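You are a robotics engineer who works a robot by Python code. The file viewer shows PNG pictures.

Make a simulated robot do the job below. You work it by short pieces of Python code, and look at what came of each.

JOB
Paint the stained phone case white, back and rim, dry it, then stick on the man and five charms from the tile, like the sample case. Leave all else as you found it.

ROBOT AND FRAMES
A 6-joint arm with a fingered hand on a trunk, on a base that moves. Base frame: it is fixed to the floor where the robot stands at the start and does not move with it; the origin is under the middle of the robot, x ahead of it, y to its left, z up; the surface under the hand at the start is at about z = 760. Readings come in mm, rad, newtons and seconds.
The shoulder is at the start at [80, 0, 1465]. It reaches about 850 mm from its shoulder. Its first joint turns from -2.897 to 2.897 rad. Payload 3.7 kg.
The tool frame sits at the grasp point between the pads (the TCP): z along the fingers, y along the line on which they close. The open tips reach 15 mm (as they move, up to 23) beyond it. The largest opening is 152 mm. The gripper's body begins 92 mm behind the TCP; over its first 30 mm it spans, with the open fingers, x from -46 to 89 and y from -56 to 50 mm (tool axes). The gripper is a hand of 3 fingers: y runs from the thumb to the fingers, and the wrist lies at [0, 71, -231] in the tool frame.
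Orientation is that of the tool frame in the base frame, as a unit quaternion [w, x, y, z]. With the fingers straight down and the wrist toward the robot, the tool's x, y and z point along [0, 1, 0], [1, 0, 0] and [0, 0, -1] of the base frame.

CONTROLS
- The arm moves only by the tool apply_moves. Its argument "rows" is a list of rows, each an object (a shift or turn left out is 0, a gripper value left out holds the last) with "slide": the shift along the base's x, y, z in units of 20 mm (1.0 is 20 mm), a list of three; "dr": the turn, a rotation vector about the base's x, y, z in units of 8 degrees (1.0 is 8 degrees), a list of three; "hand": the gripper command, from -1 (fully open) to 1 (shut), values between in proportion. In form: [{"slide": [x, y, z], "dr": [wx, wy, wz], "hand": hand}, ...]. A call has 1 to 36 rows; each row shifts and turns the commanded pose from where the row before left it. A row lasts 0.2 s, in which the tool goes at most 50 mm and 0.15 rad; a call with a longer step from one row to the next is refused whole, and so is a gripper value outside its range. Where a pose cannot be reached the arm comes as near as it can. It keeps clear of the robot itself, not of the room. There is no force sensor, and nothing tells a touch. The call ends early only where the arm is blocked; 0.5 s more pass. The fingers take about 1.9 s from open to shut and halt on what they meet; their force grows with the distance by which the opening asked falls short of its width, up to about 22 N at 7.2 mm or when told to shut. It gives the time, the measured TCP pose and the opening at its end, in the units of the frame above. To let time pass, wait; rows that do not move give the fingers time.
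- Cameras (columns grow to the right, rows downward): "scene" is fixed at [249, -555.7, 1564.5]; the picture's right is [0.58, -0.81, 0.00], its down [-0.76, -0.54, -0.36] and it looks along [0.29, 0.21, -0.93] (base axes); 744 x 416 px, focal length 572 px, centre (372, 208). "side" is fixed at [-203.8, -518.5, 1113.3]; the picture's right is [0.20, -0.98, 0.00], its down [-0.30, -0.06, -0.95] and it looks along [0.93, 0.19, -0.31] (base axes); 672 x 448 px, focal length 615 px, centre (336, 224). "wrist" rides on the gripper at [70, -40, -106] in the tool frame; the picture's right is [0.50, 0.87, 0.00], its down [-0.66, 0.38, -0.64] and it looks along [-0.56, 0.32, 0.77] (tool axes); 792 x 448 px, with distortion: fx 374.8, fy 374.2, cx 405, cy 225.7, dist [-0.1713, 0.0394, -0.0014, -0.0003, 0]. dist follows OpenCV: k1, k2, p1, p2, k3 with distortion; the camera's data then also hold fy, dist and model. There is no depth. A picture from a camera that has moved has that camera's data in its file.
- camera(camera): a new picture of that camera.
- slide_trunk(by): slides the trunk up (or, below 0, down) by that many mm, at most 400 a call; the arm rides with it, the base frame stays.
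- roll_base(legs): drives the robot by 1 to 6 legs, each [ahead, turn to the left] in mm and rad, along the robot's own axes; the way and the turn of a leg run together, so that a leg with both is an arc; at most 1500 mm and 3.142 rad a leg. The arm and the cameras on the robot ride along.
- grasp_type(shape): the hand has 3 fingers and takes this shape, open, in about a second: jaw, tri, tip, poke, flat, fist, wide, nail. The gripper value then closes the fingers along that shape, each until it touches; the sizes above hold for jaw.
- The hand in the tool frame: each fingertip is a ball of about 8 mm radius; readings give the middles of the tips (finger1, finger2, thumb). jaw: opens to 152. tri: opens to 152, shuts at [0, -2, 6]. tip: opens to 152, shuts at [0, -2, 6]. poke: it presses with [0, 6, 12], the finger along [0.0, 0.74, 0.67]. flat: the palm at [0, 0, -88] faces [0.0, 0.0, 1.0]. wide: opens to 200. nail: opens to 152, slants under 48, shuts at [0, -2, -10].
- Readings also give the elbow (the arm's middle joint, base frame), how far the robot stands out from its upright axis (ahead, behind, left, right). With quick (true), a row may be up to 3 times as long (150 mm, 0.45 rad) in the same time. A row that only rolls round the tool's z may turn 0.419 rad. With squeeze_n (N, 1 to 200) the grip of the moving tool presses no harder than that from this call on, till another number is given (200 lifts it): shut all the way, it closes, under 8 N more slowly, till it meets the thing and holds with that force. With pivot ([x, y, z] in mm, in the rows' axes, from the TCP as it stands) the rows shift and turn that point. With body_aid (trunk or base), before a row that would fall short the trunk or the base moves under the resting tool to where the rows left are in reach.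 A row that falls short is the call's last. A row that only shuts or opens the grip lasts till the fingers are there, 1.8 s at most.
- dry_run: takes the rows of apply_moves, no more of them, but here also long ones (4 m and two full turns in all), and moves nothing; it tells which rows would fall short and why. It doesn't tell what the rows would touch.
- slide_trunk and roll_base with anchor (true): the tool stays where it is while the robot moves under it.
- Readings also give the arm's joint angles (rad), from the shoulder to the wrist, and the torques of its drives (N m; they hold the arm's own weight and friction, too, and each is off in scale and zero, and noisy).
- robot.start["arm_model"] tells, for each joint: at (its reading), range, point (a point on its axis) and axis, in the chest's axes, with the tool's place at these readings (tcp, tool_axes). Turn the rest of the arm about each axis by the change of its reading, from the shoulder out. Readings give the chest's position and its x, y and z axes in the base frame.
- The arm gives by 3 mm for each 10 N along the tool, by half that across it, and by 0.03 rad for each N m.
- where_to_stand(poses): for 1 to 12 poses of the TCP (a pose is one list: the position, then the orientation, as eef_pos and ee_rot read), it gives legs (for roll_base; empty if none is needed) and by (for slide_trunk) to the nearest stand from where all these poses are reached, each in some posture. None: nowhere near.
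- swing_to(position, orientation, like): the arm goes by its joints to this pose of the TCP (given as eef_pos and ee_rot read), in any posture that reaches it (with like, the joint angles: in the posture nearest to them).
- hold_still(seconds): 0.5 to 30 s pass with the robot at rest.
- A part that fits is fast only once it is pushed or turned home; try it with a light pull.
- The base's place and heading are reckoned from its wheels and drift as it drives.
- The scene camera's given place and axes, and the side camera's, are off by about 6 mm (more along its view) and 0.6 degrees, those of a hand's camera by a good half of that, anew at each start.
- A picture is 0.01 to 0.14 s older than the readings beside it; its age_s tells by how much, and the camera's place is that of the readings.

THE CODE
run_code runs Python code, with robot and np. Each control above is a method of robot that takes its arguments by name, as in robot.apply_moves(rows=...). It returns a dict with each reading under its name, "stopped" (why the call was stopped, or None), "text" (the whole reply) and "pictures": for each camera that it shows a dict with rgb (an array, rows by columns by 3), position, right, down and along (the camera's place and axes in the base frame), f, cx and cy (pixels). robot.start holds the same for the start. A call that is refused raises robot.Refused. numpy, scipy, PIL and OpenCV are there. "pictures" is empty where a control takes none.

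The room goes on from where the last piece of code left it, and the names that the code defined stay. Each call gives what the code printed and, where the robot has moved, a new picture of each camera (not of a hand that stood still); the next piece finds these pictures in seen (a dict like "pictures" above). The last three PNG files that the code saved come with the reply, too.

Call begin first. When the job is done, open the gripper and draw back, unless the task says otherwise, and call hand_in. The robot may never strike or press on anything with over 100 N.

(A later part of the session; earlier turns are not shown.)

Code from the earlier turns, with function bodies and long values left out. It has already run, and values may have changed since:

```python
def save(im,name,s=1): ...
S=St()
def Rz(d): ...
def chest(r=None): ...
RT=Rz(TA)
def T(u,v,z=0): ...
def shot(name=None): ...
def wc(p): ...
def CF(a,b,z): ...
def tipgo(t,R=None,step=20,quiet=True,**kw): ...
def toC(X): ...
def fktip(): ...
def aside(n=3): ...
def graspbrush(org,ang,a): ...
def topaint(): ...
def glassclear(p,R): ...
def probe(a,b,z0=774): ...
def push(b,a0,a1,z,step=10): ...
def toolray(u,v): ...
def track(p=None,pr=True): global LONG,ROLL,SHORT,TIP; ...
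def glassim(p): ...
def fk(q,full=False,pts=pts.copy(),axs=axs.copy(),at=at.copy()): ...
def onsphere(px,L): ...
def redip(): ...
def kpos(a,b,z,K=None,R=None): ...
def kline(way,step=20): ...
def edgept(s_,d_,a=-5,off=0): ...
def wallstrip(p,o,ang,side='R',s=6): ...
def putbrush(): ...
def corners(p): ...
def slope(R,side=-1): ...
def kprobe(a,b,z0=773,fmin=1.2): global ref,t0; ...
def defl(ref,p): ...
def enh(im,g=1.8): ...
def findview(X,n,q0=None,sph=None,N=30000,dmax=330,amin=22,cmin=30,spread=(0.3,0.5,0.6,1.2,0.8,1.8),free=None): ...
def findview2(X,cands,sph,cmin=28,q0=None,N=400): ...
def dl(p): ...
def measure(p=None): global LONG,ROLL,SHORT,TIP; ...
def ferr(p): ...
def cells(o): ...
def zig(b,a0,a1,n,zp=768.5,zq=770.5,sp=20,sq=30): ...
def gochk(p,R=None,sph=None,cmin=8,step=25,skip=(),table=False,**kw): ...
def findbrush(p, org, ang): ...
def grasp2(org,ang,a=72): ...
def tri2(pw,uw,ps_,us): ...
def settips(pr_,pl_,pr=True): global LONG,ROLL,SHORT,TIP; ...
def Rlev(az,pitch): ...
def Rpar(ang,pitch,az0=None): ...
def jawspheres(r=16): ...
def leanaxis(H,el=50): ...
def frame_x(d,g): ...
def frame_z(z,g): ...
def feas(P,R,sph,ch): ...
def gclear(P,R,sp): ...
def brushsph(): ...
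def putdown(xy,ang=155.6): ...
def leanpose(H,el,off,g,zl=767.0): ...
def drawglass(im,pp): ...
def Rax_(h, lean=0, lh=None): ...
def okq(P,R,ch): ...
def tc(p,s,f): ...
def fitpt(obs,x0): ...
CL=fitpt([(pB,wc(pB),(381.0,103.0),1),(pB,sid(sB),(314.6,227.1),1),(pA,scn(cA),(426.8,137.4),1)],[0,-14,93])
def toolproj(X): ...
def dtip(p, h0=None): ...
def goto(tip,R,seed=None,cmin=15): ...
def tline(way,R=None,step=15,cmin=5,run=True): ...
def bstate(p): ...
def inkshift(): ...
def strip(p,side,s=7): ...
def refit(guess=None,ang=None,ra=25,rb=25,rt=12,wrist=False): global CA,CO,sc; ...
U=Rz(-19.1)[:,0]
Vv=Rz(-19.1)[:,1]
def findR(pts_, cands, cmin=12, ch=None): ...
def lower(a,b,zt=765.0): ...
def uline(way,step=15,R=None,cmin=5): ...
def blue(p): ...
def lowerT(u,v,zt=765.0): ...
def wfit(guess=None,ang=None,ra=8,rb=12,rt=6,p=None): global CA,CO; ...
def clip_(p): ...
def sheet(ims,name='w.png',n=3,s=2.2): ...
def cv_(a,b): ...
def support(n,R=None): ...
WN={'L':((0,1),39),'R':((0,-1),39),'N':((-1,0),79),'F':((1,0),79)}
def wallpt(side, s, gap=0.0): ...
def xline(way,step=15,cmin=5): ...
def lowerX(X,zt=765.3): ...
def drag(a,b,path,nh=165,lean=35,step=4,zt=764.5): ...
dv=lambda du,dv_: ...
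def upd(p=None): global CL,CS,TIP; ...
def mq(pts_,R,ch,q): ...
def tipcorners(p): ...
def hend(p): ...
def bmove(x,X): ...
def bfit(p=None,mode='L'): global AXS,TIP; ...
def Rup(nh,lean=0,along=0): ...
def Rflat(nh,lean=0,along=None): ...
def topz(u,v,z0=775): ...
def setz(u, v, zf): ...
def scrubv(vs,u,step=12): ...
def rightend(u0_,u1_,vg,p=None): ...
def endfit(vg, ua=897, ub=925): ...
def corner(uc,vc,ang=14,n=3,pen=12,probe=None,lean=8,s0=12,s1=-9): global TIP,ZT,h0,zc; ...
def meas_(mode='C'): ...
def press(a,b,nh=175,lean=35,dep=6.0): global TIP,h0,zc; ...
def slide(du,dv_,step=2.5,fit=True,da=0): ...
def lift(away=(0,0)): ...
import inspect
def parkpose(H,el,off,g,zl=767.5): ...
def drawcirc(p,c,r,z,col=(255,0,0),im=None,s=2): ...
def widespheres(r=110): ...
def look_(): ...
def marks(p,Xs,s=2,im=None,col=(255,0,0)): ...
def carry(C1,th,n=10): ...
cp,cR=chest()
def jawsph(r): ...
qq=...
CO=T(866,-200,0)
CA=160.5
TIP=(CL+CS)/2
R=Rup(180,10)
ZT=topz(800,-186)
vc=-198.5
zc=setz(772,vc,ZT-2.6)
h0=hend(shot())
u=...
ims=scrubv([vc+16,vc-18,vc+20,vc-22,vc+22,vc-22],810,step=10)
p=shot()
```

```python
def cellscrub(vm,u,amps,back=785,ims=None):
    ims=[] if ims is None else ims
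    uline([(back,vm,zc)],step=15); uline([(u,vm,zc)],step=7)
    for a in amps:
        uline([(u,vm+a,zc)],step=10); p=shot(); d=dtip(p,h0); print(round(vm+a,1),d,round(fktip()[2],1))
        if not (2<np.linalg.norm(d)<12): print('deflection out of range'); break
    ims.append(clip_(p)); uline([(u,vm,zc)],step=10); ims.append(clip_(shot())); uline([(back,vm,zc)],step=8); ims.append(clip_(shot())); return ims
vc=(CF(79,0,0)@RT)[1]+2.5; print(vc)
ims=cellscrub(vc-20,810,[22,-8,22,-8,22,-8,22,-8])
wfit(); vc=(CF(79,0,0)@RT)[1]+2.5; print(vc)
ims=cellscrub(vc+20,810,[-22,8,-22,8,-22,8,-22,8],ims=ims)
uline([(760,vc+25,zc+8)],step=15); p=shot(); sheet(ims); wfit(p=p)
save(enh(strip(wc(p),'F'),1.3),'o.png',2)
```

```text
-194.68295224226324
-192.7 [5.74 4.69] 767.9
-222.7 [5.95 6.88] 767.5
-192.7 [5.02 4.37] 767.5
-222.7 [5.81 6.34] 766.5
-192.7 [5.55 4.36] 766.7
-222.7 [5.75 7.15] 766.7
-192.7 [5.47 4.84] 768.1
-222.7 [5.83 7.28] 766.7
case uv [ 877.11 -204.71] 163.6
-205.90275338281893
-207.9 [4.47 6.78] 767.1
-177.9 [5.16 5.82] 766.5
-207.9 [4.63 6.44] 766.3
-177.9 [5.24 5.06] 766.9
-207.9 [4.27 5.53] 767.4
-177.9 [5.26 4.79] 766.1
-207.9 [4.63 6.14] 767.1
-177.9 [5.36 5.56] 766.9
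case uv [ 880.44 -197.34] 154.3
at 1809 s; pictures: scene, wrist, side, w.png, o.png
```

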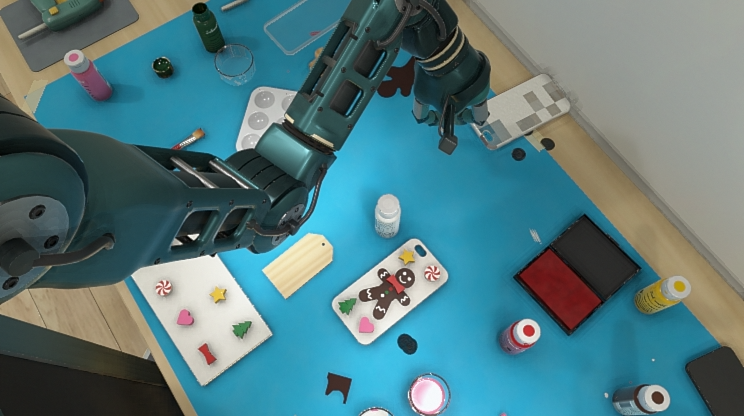

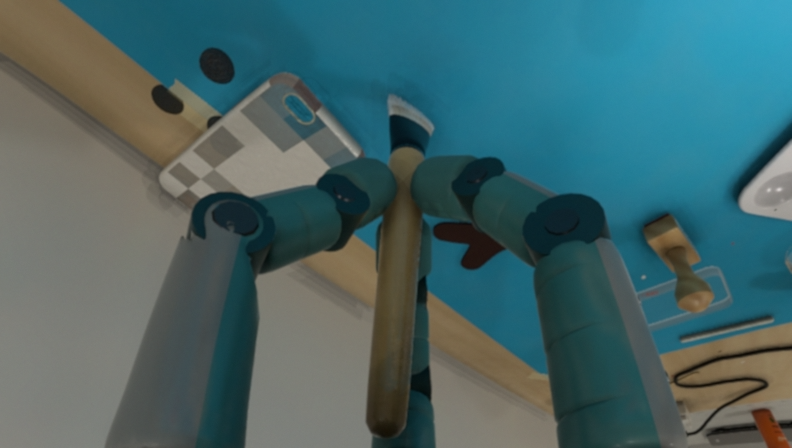

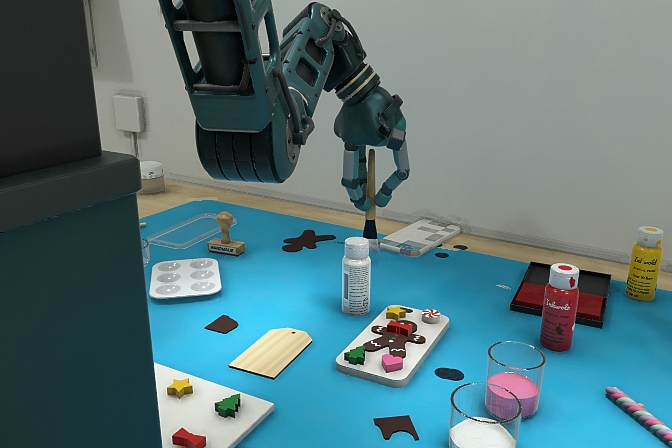

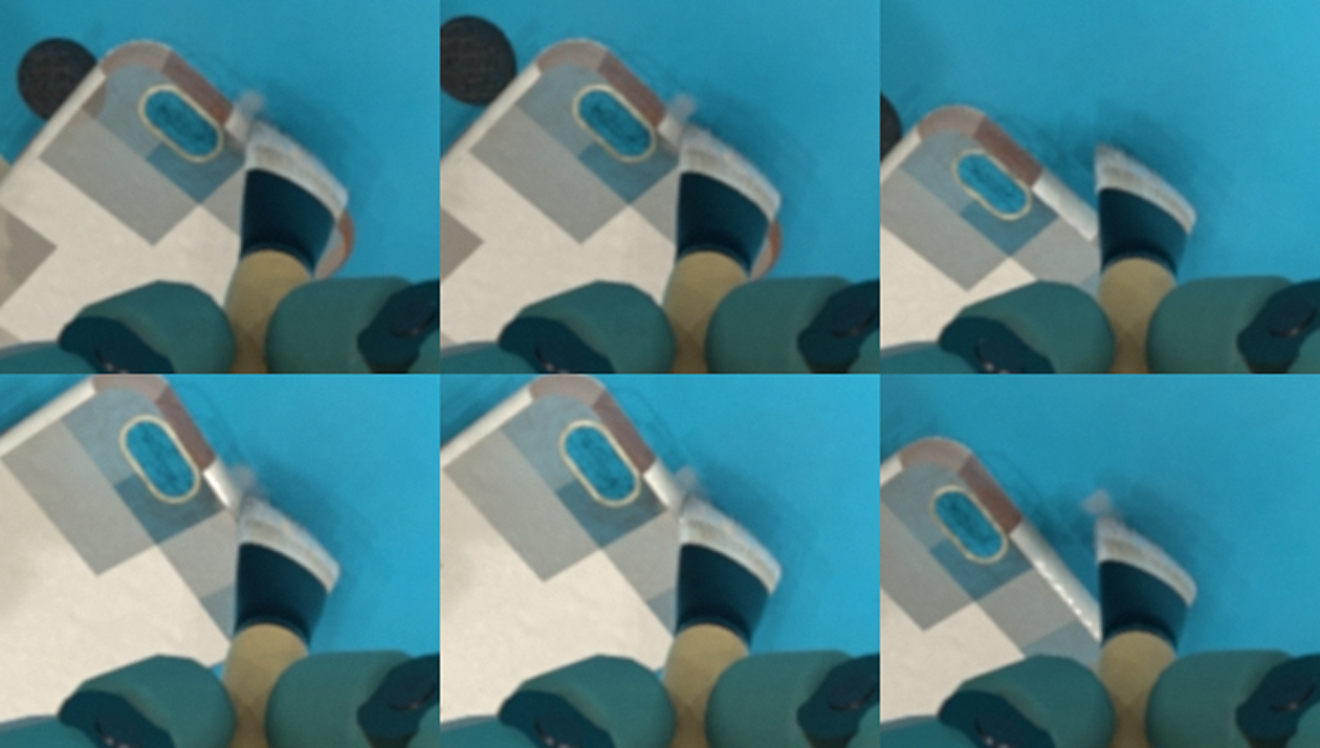

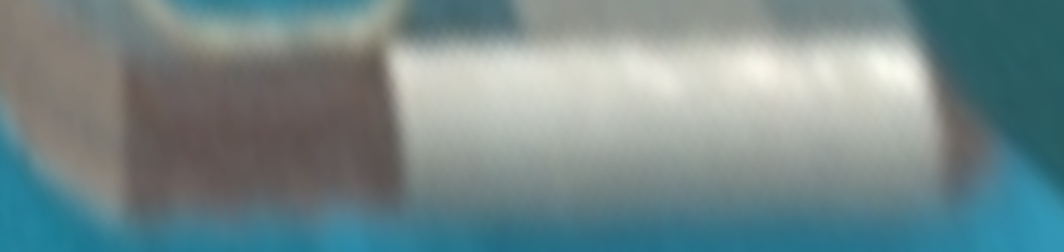

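```python
ims=[]
for k in range(3):
    X=CF(79,25,0)@RT; vm=X[1]-3; back=X[0]-14; dv=(CA-160.5)*2.7   # sideways shift that straightens the case
    uline([(back,vm,zc+4),(back,vm,zc)],step=15); uline([(X[0]+10,vm,zc)],step=7); ims.append(clip_(shot()))
    for a in (dv-8,dv+10,dv-2):
        uline([(810,vm+a,zc)],step=8); p=shot(); d=dtip(p,h0); print(round(vm+a,1),d,round(fktip()[2],1)); assert 2<np.linalg.norm(d)<12
    ims.append(clip_(p)); uline([(782,vm+a,zc)],step=8); uline([(768,vm+a+25,zc+4)],step=15); p=shot(); ims.append(clip_(p)); wfit(p=p,rt=9)
sheet(ims); save(enh(strip(wc(p),'F'),1.3),'o.png',2)
```

```text
-240.8 [5.02 6.2 ] 766.5
-222.8 [5.51 6.12] 766.9
-234.8 [5.34 6.14] 765.7
case uv [ 878.44 -208.17] 166.0
-236.3 [5.49 4.88] 766.8
-218.3 [5.67 4.57] 767.2
-230.3 [5.47 5.75] 767.5
case uv [ 877.96 -204.89] 163.9
-235.8 [5.37 4.97] 767.6
-217.8 [5.55 4.67] 766.6
-229.8 [5.45 5.41] 766.4
case uv [ 879.18 -203.81] 163.4
at 1833 s; pictures: scene, wrist, side, w.png, o.png
```

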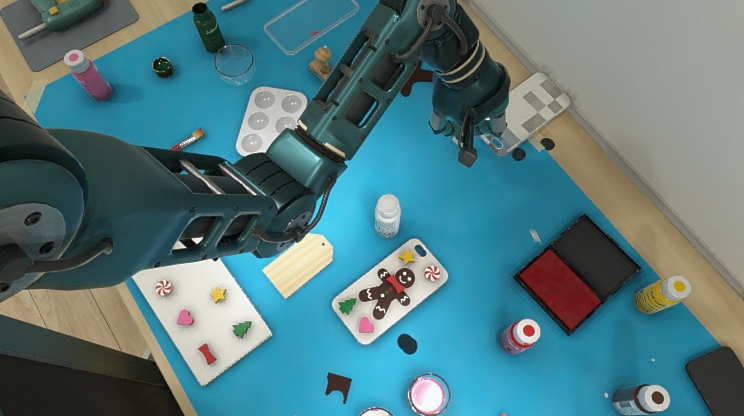

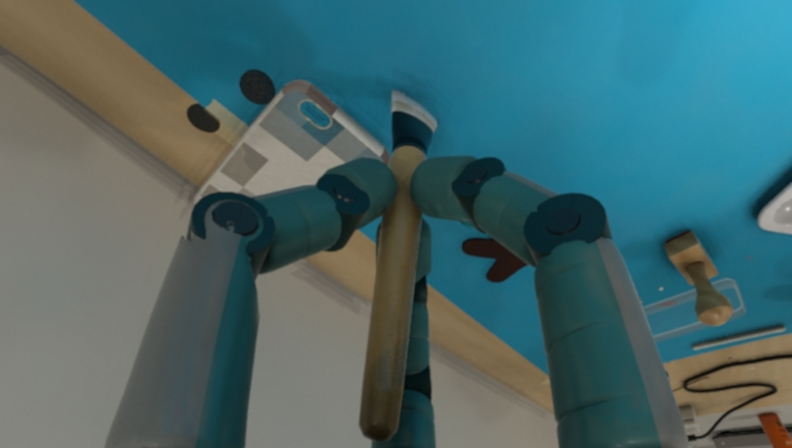

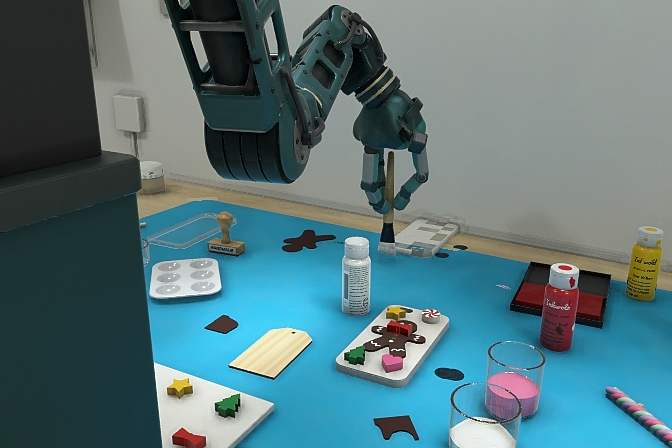

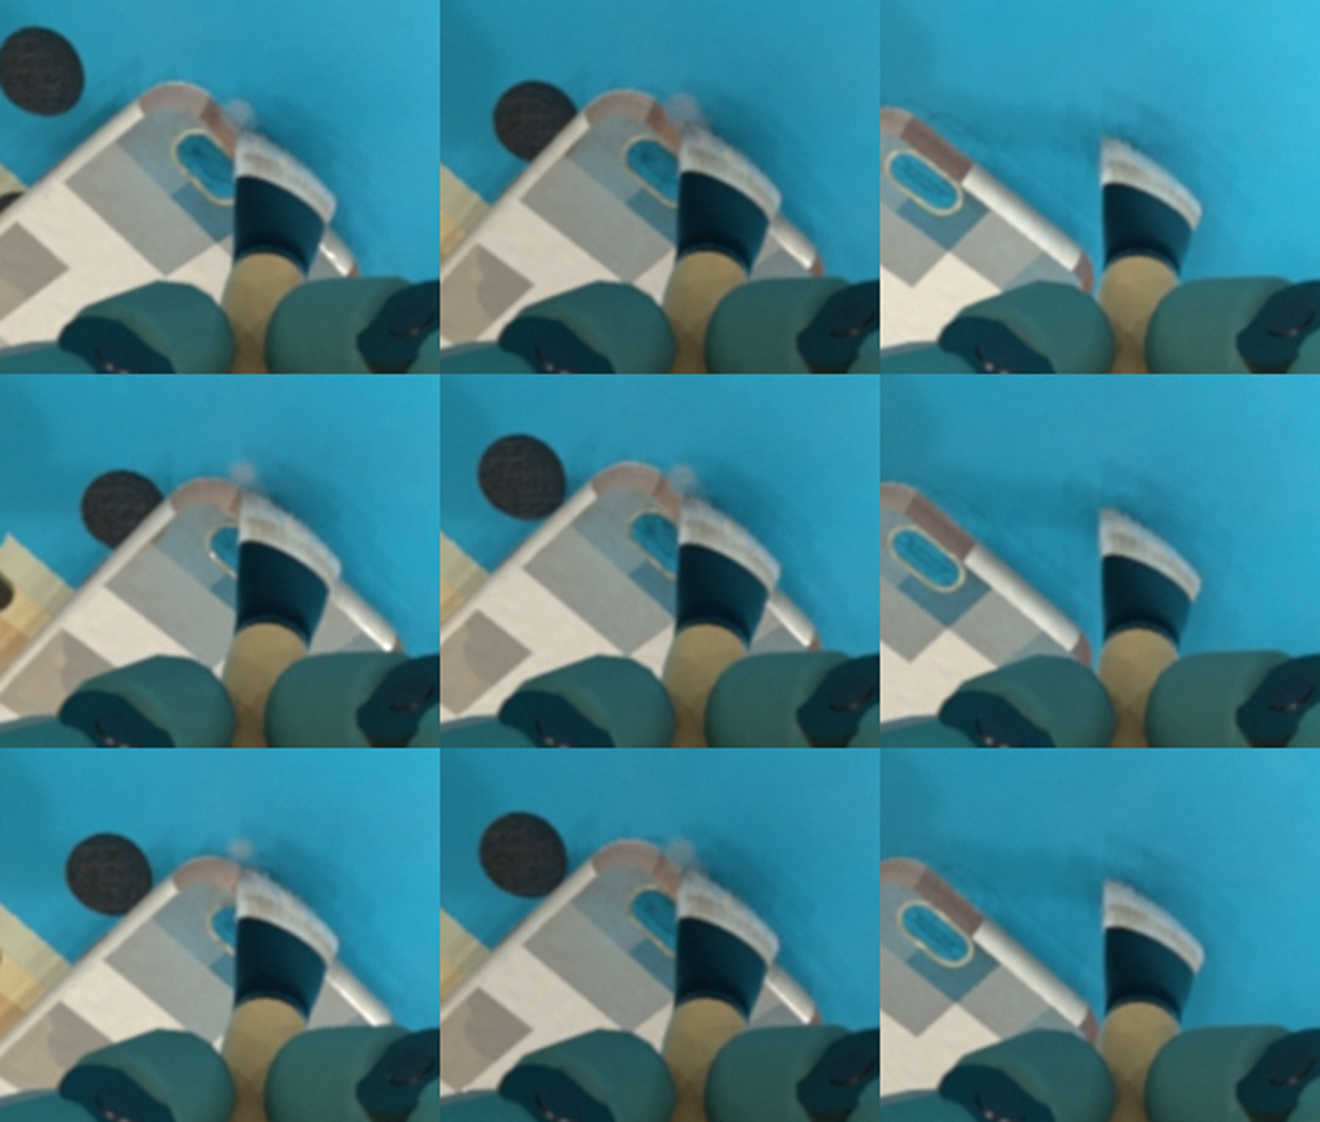

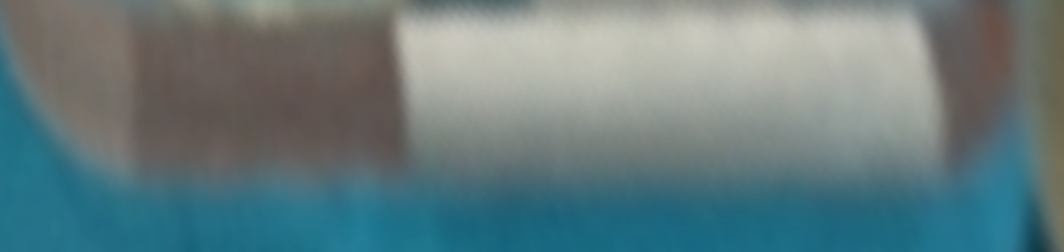

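```python
ims=[]
for k in range(2):
    X=CF(79,27,0)@RT; vm=X[1]-3; back=X[0]-14; dv=(CA-160.5)*2.7
    uline([(back,vm,zc+4),(back,vm,zc)],step=15); uline([(811,vm,zc)],step=7); ims.append(clip_(shot()))
    for a in (dv+22,dv-10,dv+22,dv-6):
        uline([(811,vm+a,zc)],step=10); p=shot(); d=dtip(p,h0); print(round(vm+a,1),d,round(fktip()[2],1)); assert 2<np.linalg.norm(d)<12; ims.append(clip_(p))
    uline([(782,vm+a,zc)],step=8); uline([(768,vm+a+25,zc+4)],step=15); p=shot(); ims.append(clip_(p)); wfit(p=p,rt=9)
sheet(ims,n=4,s=1.9); save(enh(strip(wc(p),'F'),1.3),'o.png',2)
```

```text
-207.3 [6.01 5.16] 766.9
-239.3 [5.57 7.15] 768.0
-207.3 [5.75 5.63] 767.0
-235.3 [5.27 6.93] 766.5
case uv [ 878.43 -209.32] 168.0
-206.6 [5.24 5.36] 766.0
-238.6 [5.51 6.74] 766.5
-206.6 [5.83 5.15] 766.6
-234.6 [5.75 6.24] 765.7
case uv [ 876.76 -211.29] 168.7
at 1852 s; pictures: scene, wrist, side, w.png, o.png
```

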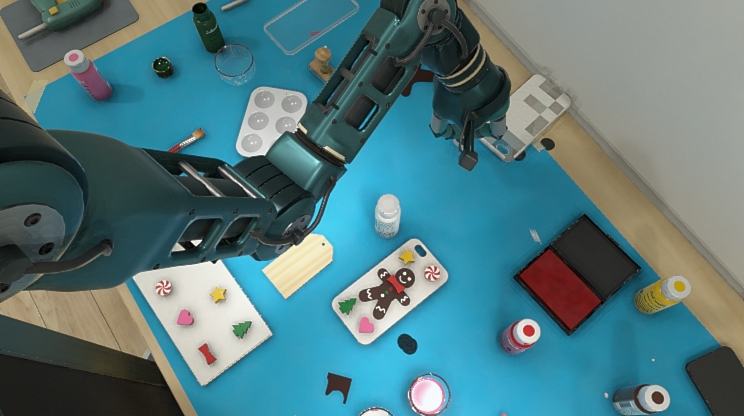

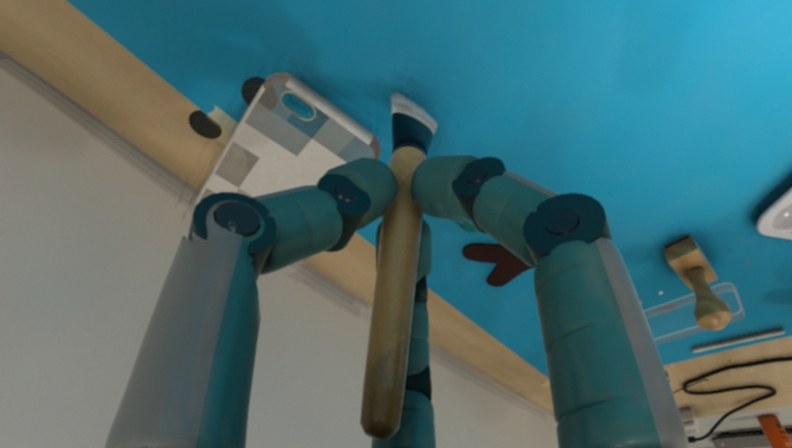

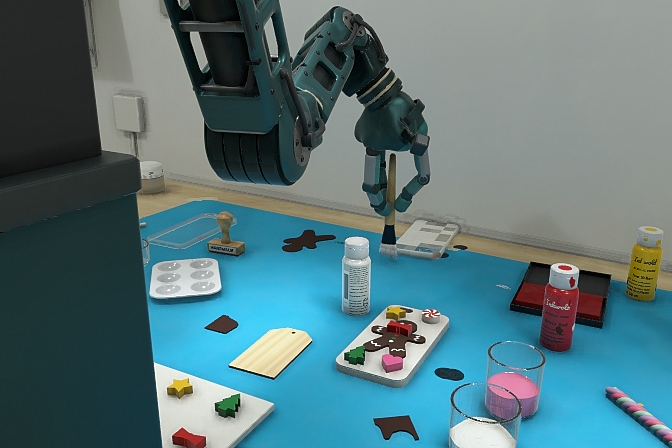

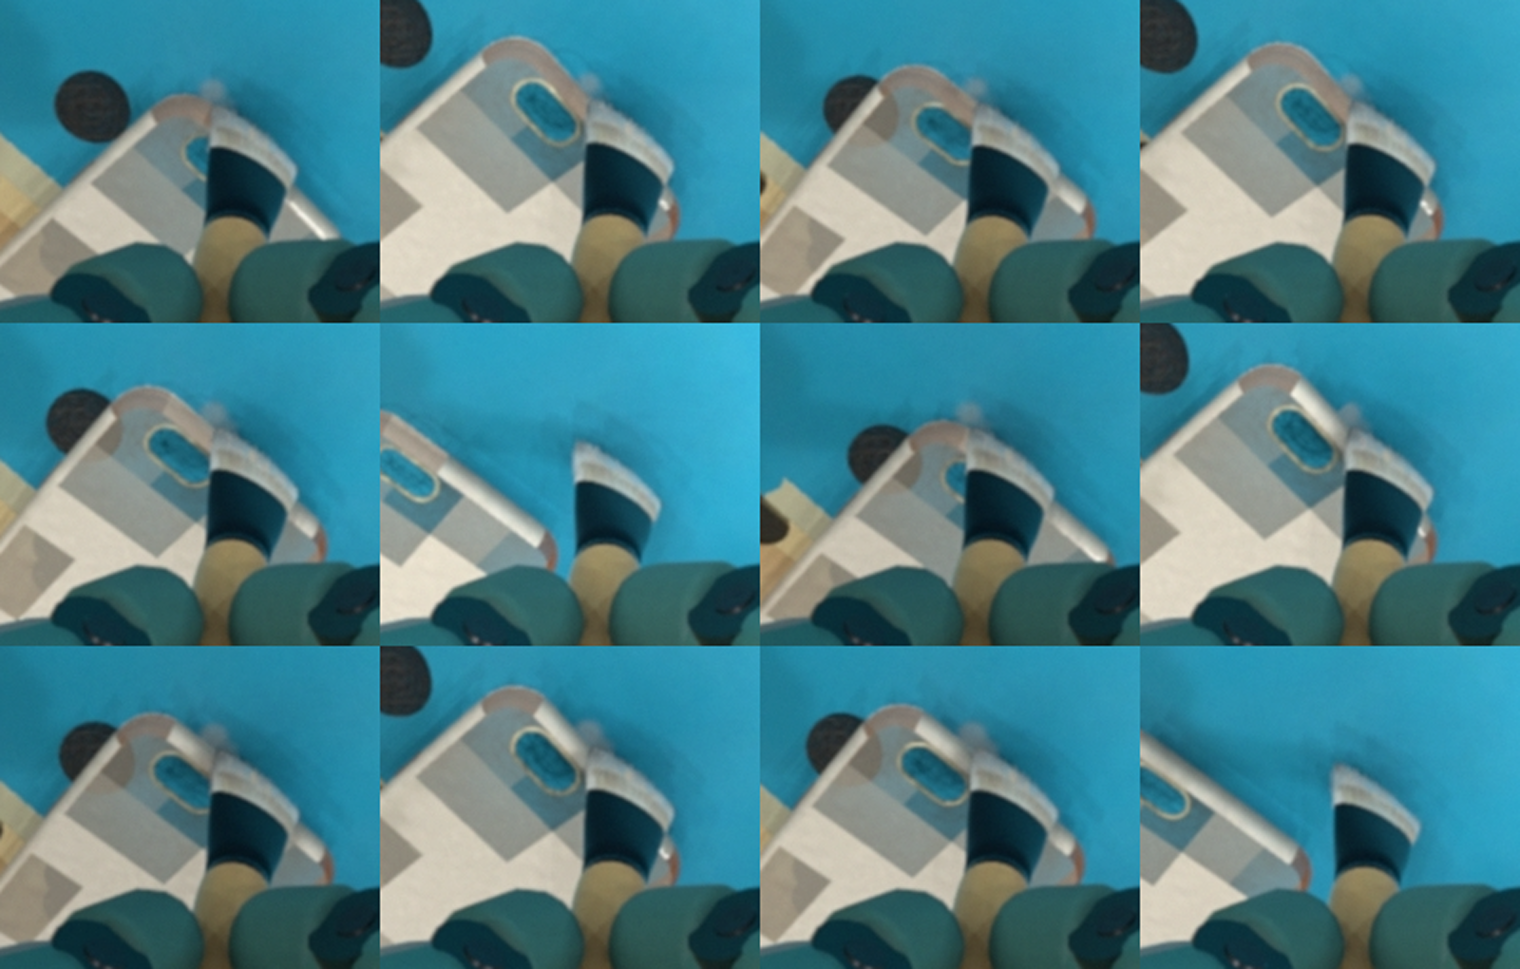

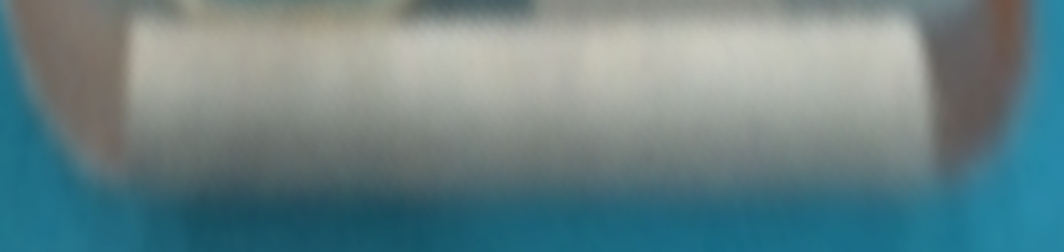

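```python
def straighten(b=8):
    X=CF(79,b,0)@RT; vm=X[1]-3; back=X[0]-14; dv=(CA-160.3)*2.7
    uline([(back,vm,zc+4),(back,vm,zc)],step=15); uline([(809,vm,zc)],step=7); uline([(809,vm+dv+4*np.sign(dv),zc)],step=8)
    uline([(782,vm+dv,zc)],step=8); uline([(768,vm+dv+25,zc+6)],step=15); wfit(CO+0.5*dv*Vv,160.5,rt=9)
straighten()
uline([(760,-165,802)],step=20); bfit(mode='L')
```

```text
case uv [ 880.01 -196.35] 159.8
brush tilt,roll,slide [-2.44  4.95  9.31  0.97 -0.24 -0.57] res 0.9 CL [ 6.47 -9.11 93.06] CS [ 5.83 18.63 84.57]
at 1859 s; pictures: scene, wrist, side
```

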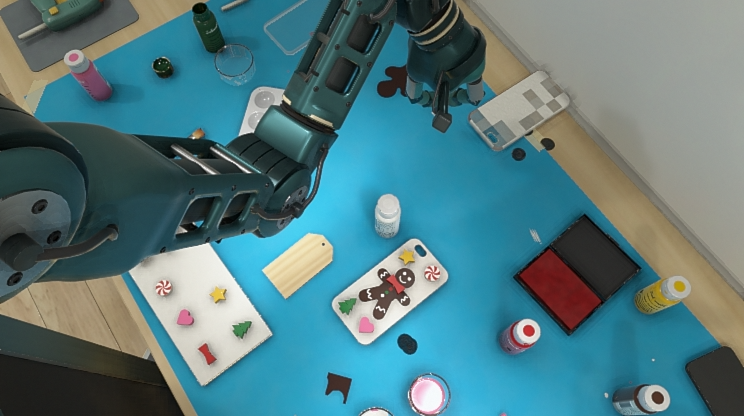

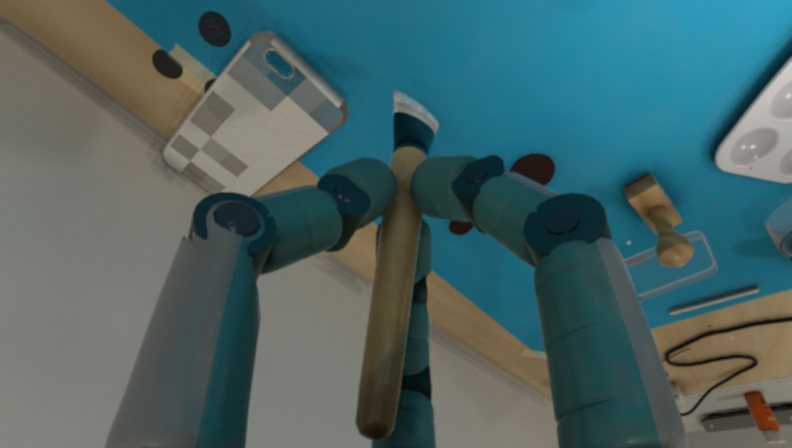

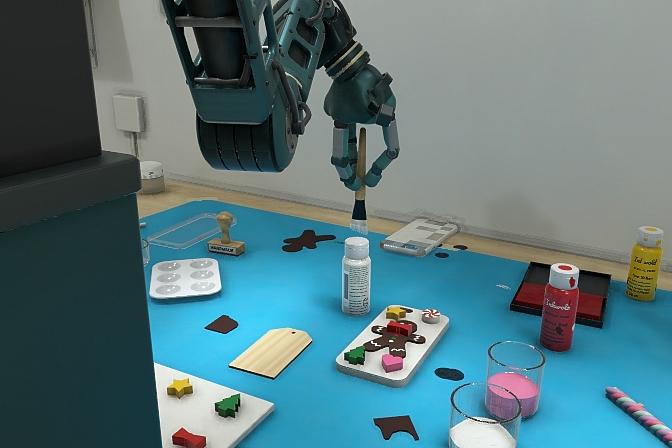

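```python
wfit(); c=CF(68,28,0)@RT; print(c)
corner(c[0],c[1],ang=18,n=3,pen=8,probe=(814,-190))
wfit(rt=9)
```

```text
case uv [ 881.51 -198.4 ] 159.4
[ 812.81 -224.63    0.  ]
top: cmd 769.0 fk 770.7 F 0.99
z cmd 768.2 fk 769.2
[3.55 1.83] 768.9
[2.48 0.31] 768.7
deflection out of range
case uv [ 881.48 -195.99] 159.9
at 1882 s; pictures: scene, wrist, side, w.png
```

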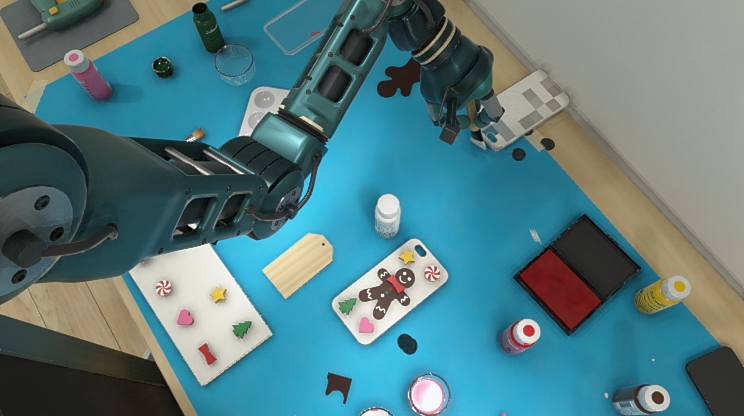

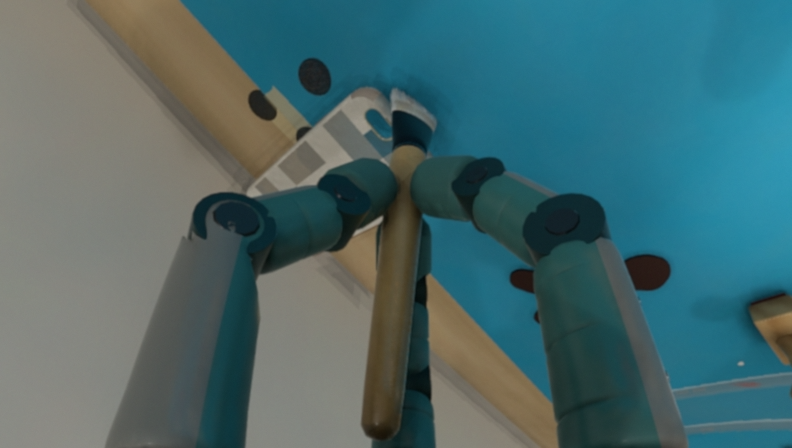

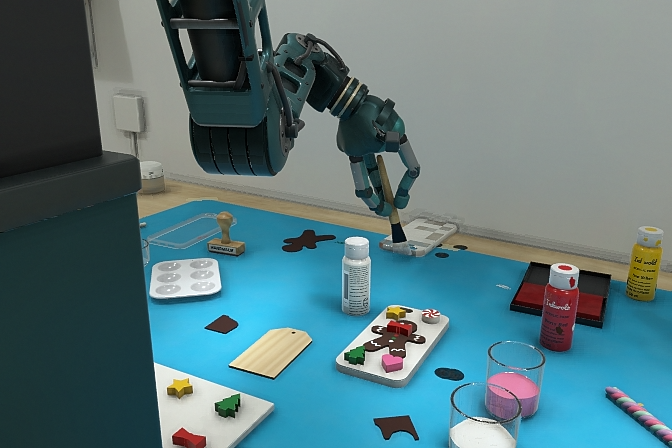

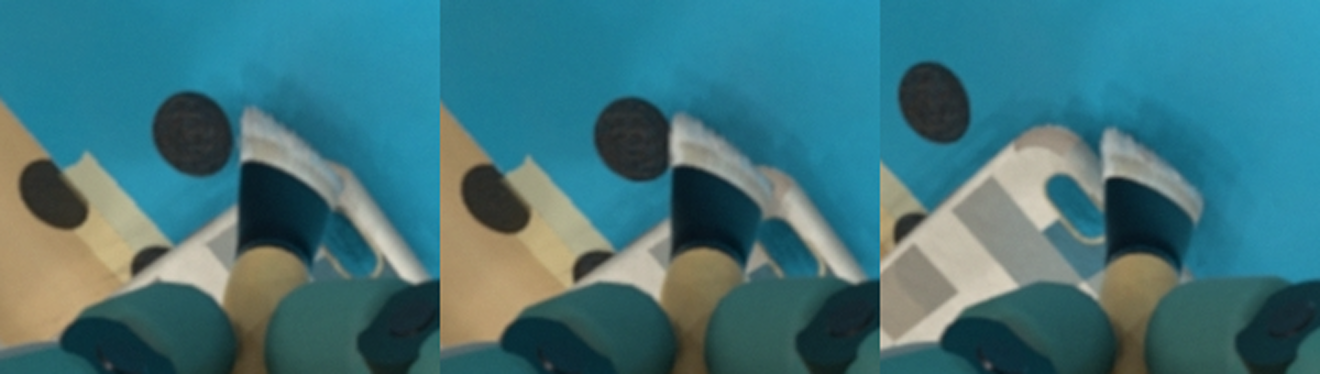

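```python
zc-=1.1; c=CF(68,28,0)@RT
corner(c[0],c[1],ang=18,n=3,pen=8,s0=13,s1=-6)
wfit(rt=9)
```

```text
[3.74 2.17] 767.9
[3.71 2.42] 767.0
[3.58 3.73] 767.9
case uv [ 880.14 -195.1 ] 159.8
at 1894 s; pictures: scene, wrist, side, w.png
```

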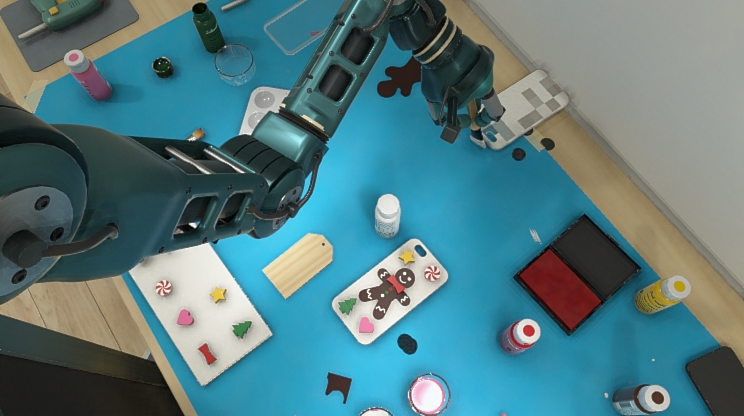

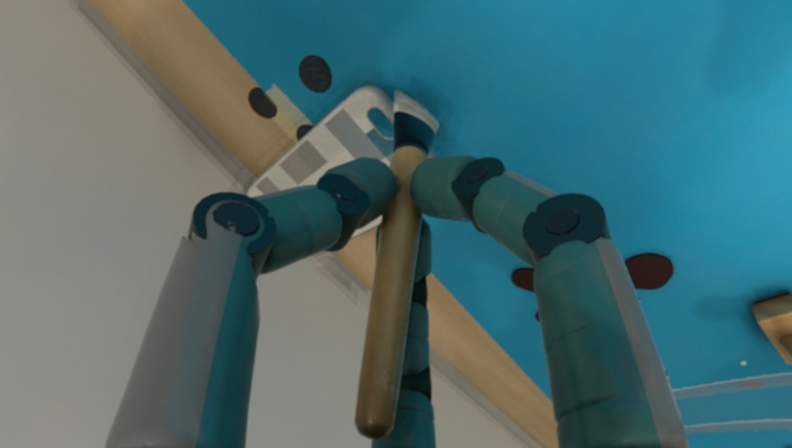

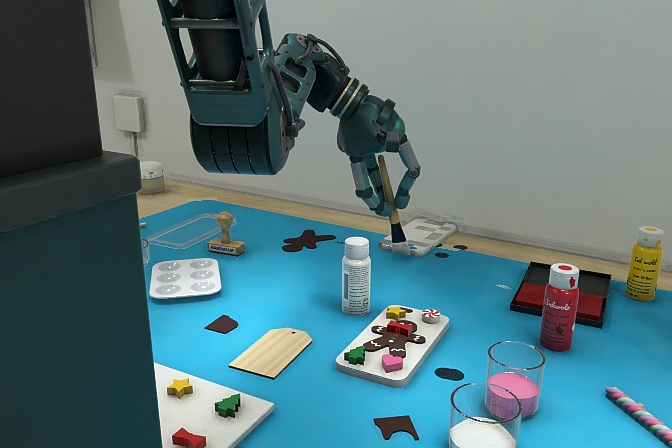

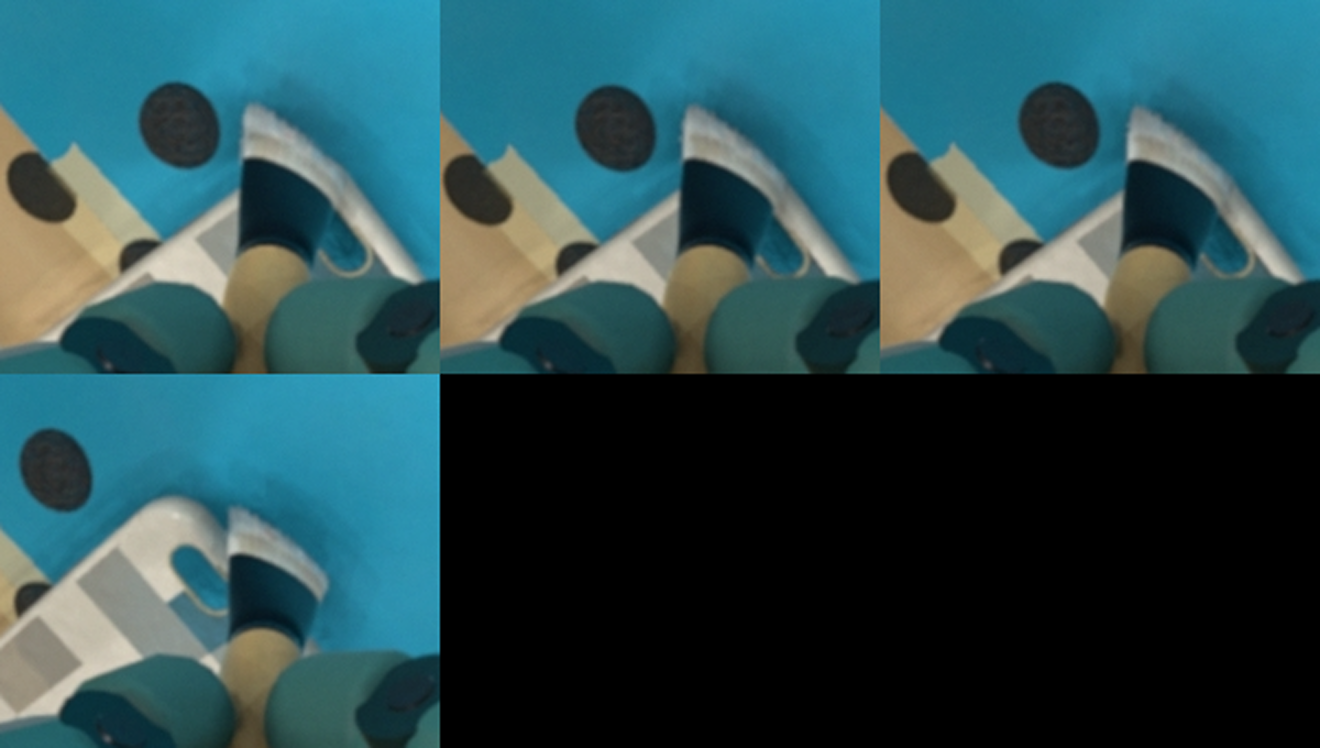

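```python
xline([np.r_[(S.p+S.R@TIP)[:2],790]],step=10)
uline([(760,-165,802)],step=20); bfit(mode='C')
c=CF(68,-28,0)@RT; print(c)
cp,cR=chest()
for dz in (-40,0,40):
  for lean in (8,14,20):
    rs=findR([T(c[0]-20,c[1]-10,790),T(c[0]-20,c[1]-10,767),T(c[0]-2,c[1]+10,767)],[(ang,Rup(160.9+ang,lean,12)) for ang in (-10,-14,-18,-22)],cmin=8,ch=(cp+[0,0,dz],cR))
    print(dz,lean,[(r[0],r[1]) for r in rs], rs[-1][2] if rs else '')
```

```text
brush tilt,roll,slide [ 1.26  4.16  3.52  1.2  -1.22 -5.43] res 18.9 CL [  3.05 -19.44  92.74] CS [ 5.42  8.65 85.83]
Traceback (most recent call last):
  File "code241", line 2, in <module>
    uline([(760,-165,802)],step=20); bfit(mode='C')
                                     ~~~~^^^^^^^^^^
  File "code193", line 5, in bfit
    x=_bfit(shot() if p is None else p); AXS=(TIP-PIV)/np.linalg.norm(TIP-PIV)
  File "code188", line 27, in bfit
    assert np.abs(r.fun).max()<3; CL,CS=a,b; TIP=(a+b)/2; EDG=(b-a)/np.linalg.norm(b-a); HR=hend(p)
           ^^^^^^^^^^^^^^^^^^^^^
AssertionError
at 1896 s; pictures: scene, wrist, side
```

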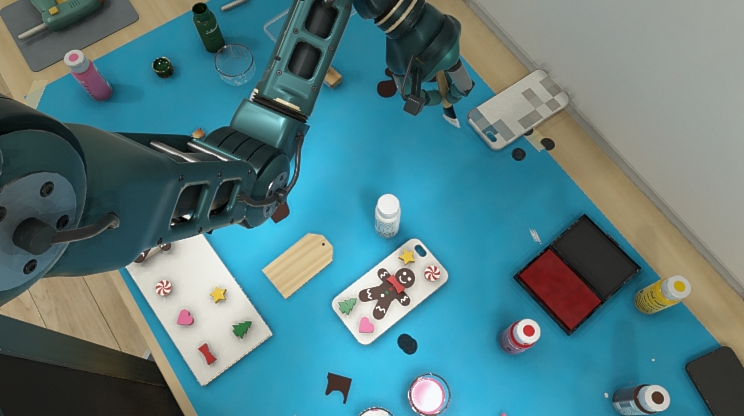

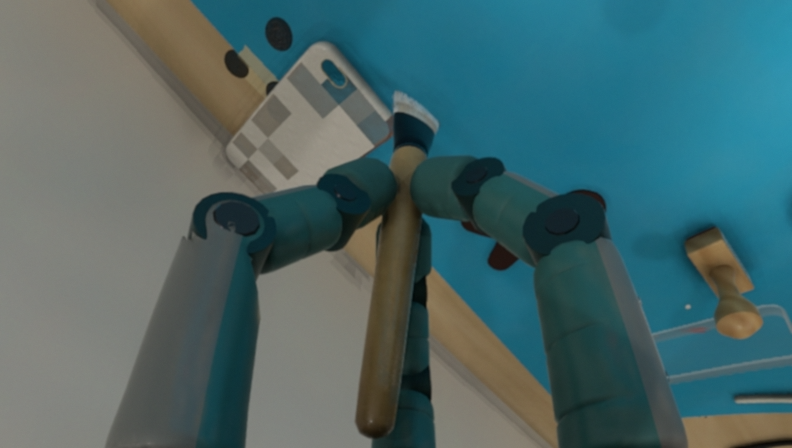

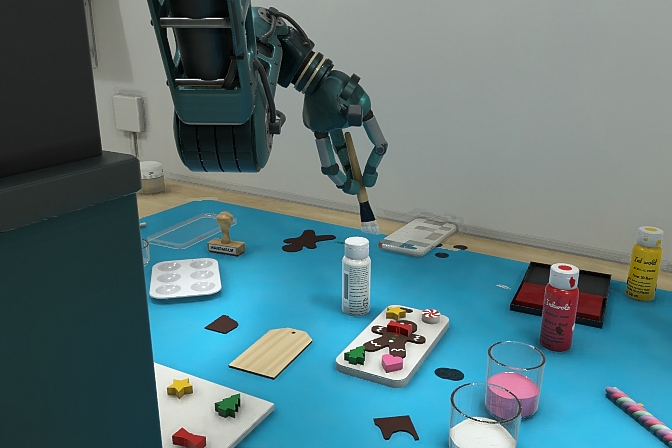

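```python
uline([(742,-155,802)],step=20); bfit(mode='C')
c=CF(68,-28,0)@RT; print(c)
cp,cR=chest()
for dz in (-40,0,40):
  for lean in (8,14,20):
    rs=findR([T(c[0]-20,c[1]-10,790),T(c[0]-20,c[1]-10,767),T(c[0]-2,c[1]+10,767)],[(ang,Rup(160.9+ang,lean,12)) for ang in (-10,-14,-18,-22)],cmin=8,ch=(cp+[0,0,dz],cR))
    print(dz,lean,[(r[0],r[1]) for r in rs], rs[-1][2] if rs else '')
```

```text
brush tilt,roll,slide [-2.41  4.94  9.48  1.08 -0.27 -0.62] res 0.9 CL [ 6.47 -9.21 93.17] CS [ 5.75 18.53 84.7 ]
[ 812.68 -165.83    0.  ]
-40 8 [] 
-40 14 [] 
-40 20 [] 
0 8 [] 
0 14 [] 
0 20 [] 
40 8 [] 
40 14 [] 
40 20 []
at 1897 s; pictures: scene, wrist, side
```

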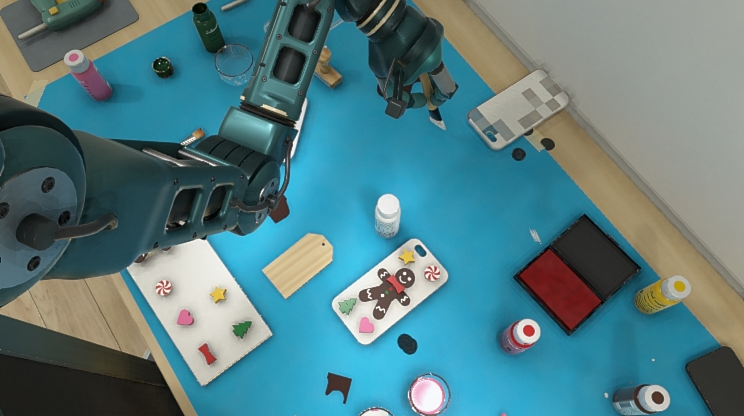

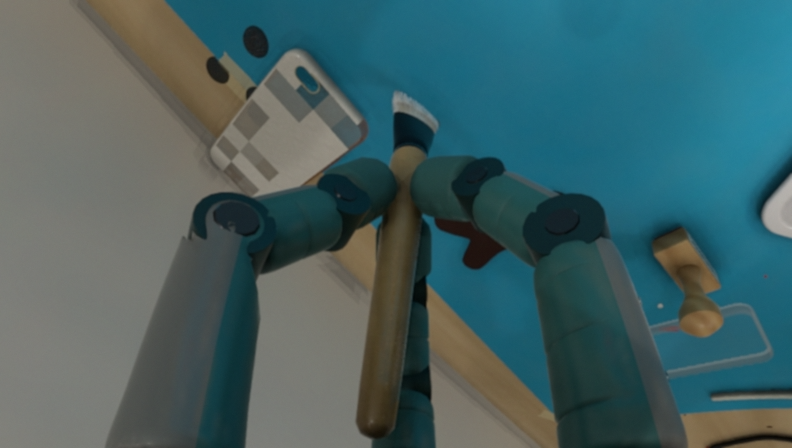

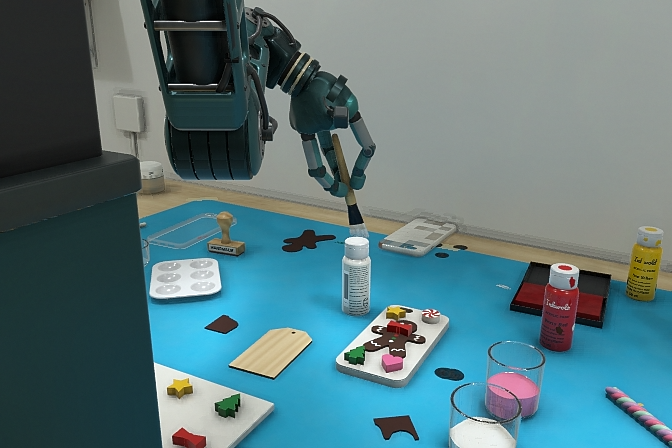

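```python
for nm,(uc,vc_) in (('len',(c[0],c[1])),('cross',(892,-150))):
 for dz in (-40,0,40,80,120,160):
  for flip in (0,1):
   out=[]
   for lean in (8,16):
    rs=findR([T(uc-20,vc_-10,790),T(uc-20,vc_-10,767),T(uc-2,vc_+10,767)],[(ang,Rup(160.9+ang+180*flip,-lean if flip else lean,12)) for ang in (-12,-18)],cmin=6,ch=(cp+[0,0,dz],cR))
    out+=[(lean,r[0],r[1]) for r in rs]
    if rs: qq=rs[-1][2]
   if out: print(nm,dz,flip,out,qq)
```

```text
len -40 1 [(8, -12, 45.9), (8, -18, 45.9), (16, -12, 44.2), (16, -18, 44.2)] [ 0.15  0.35  1.78  0.92 -1.67  1.92]
len 0 1 [(8, -12, 45.9), (8, -18, 45.9), (16, -12, 44.2), (16, -18, 44.2)] [ 0.15  0.31  1.68  0.92 -1.59  1.81]
len 40 1 [(8, -12, 45.9), (8, -18, 45.9), (16, -12, 44.2), (16, -18, 44.2)] [ 0.15  0.28  1.56  0.92 -1.5   1.7 ]
len 80 1 [(8, -12, 45.9), (8, -18, 45.9), (16, -12, 44.2), (16, -18, 44.2)] [ 0.15  0.28  1.42  0.93 -1.41  1.58]
len 120 1 [(8, -12, 45.9), (8, -18, 45.9), (16, -12, 44.2), (16, -18, 44.2)] [ 0.15  0.29  1.25  0.96 -1.32  1.45]
len 160 1 [(16, -12, 44.2), (16, -18, 44.2)] [ 0.15  0.32  1.04  1.01 -1.22  1.3 ]
cross -40 1 [(16, -12, 6.6), (16, -18, 7.6)] [ 0.09  0.56  1.4   0.89 -1.53  1.83]
cross 0 1 [(16, -12, 6.6), (16, -18, 7.6)] [ 0.09  0.54  1.29  0.9  -1.45  1.73]
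cross 40 1 [(16, -12, 6.6), (16, -18, 7.6)] [ 0.09  0.53  1.15  0.92 -1.36  1.61]
cross 80 1 [(16, -18, 7.6)] [ 0.09  0.55  0.97  0.96 -1.26  1.47]
at 1897 s; pictures: none, as the robot has not moved
```

```python
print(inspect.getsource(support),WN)
TIP=CL.copy(); R=Rup(180,10)
for v_ in (-330,-250,-150): print(v_,[(r[1]) for r in findR([T(870,v_,790),T(890,v_,767)],[(0,R)],cmin=5)])
tipgo(T(780,-150,795),R); wfit()
X,n=wallpt('R',55,6); print(X@RT,n@RT)
x=X@RT; zc=setz(x[0],x[1],767.0); h0=hend(shot())
def turnstep(L,s=55,rot=None,side='R'):
    X,n=wallpt(side,s,2); rot=L/100*57 if rot is None else rot
    d=-(Rz(rot/2)@n)
    xline([np.r_[X[:2],zc],np.r_[(X+d*(L+2))[:2],zc]],step=7); p=shot()
    wfit(CO+0.45*L*d,CA+rot,ra=10,rb=10,rt=8,p=p); print('  defl',dtip(p,h0),'tip',toC(fktip())); return p
ims=[]
for k in range(3): p=turnstep(20); ims.append(p['rgb'][0:260,150:550])
sheet(ims,n=3,s=1.3)
```

```text
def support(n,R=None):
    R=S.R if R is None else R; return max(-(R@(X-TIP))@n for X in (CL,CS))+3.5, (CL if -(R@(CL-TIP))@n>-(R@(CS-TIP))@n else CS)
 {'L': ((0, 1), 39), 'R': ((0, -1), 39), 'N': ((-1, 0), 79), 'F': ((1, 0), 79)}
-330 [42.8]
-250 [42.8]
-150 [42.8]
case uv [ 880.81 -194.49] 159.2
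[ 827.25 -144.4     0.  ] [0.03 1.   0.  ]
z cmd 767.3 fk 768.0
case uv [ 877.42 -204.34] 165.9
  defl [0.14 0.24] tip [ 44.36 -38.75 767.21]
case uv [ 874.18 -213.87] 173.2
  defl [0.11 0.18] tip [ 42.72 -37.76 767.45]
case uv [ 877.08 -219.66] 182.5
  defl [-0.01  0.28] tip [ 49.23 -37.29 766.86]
at 1905 s; pictures: scene, wrist, side, w.png
```

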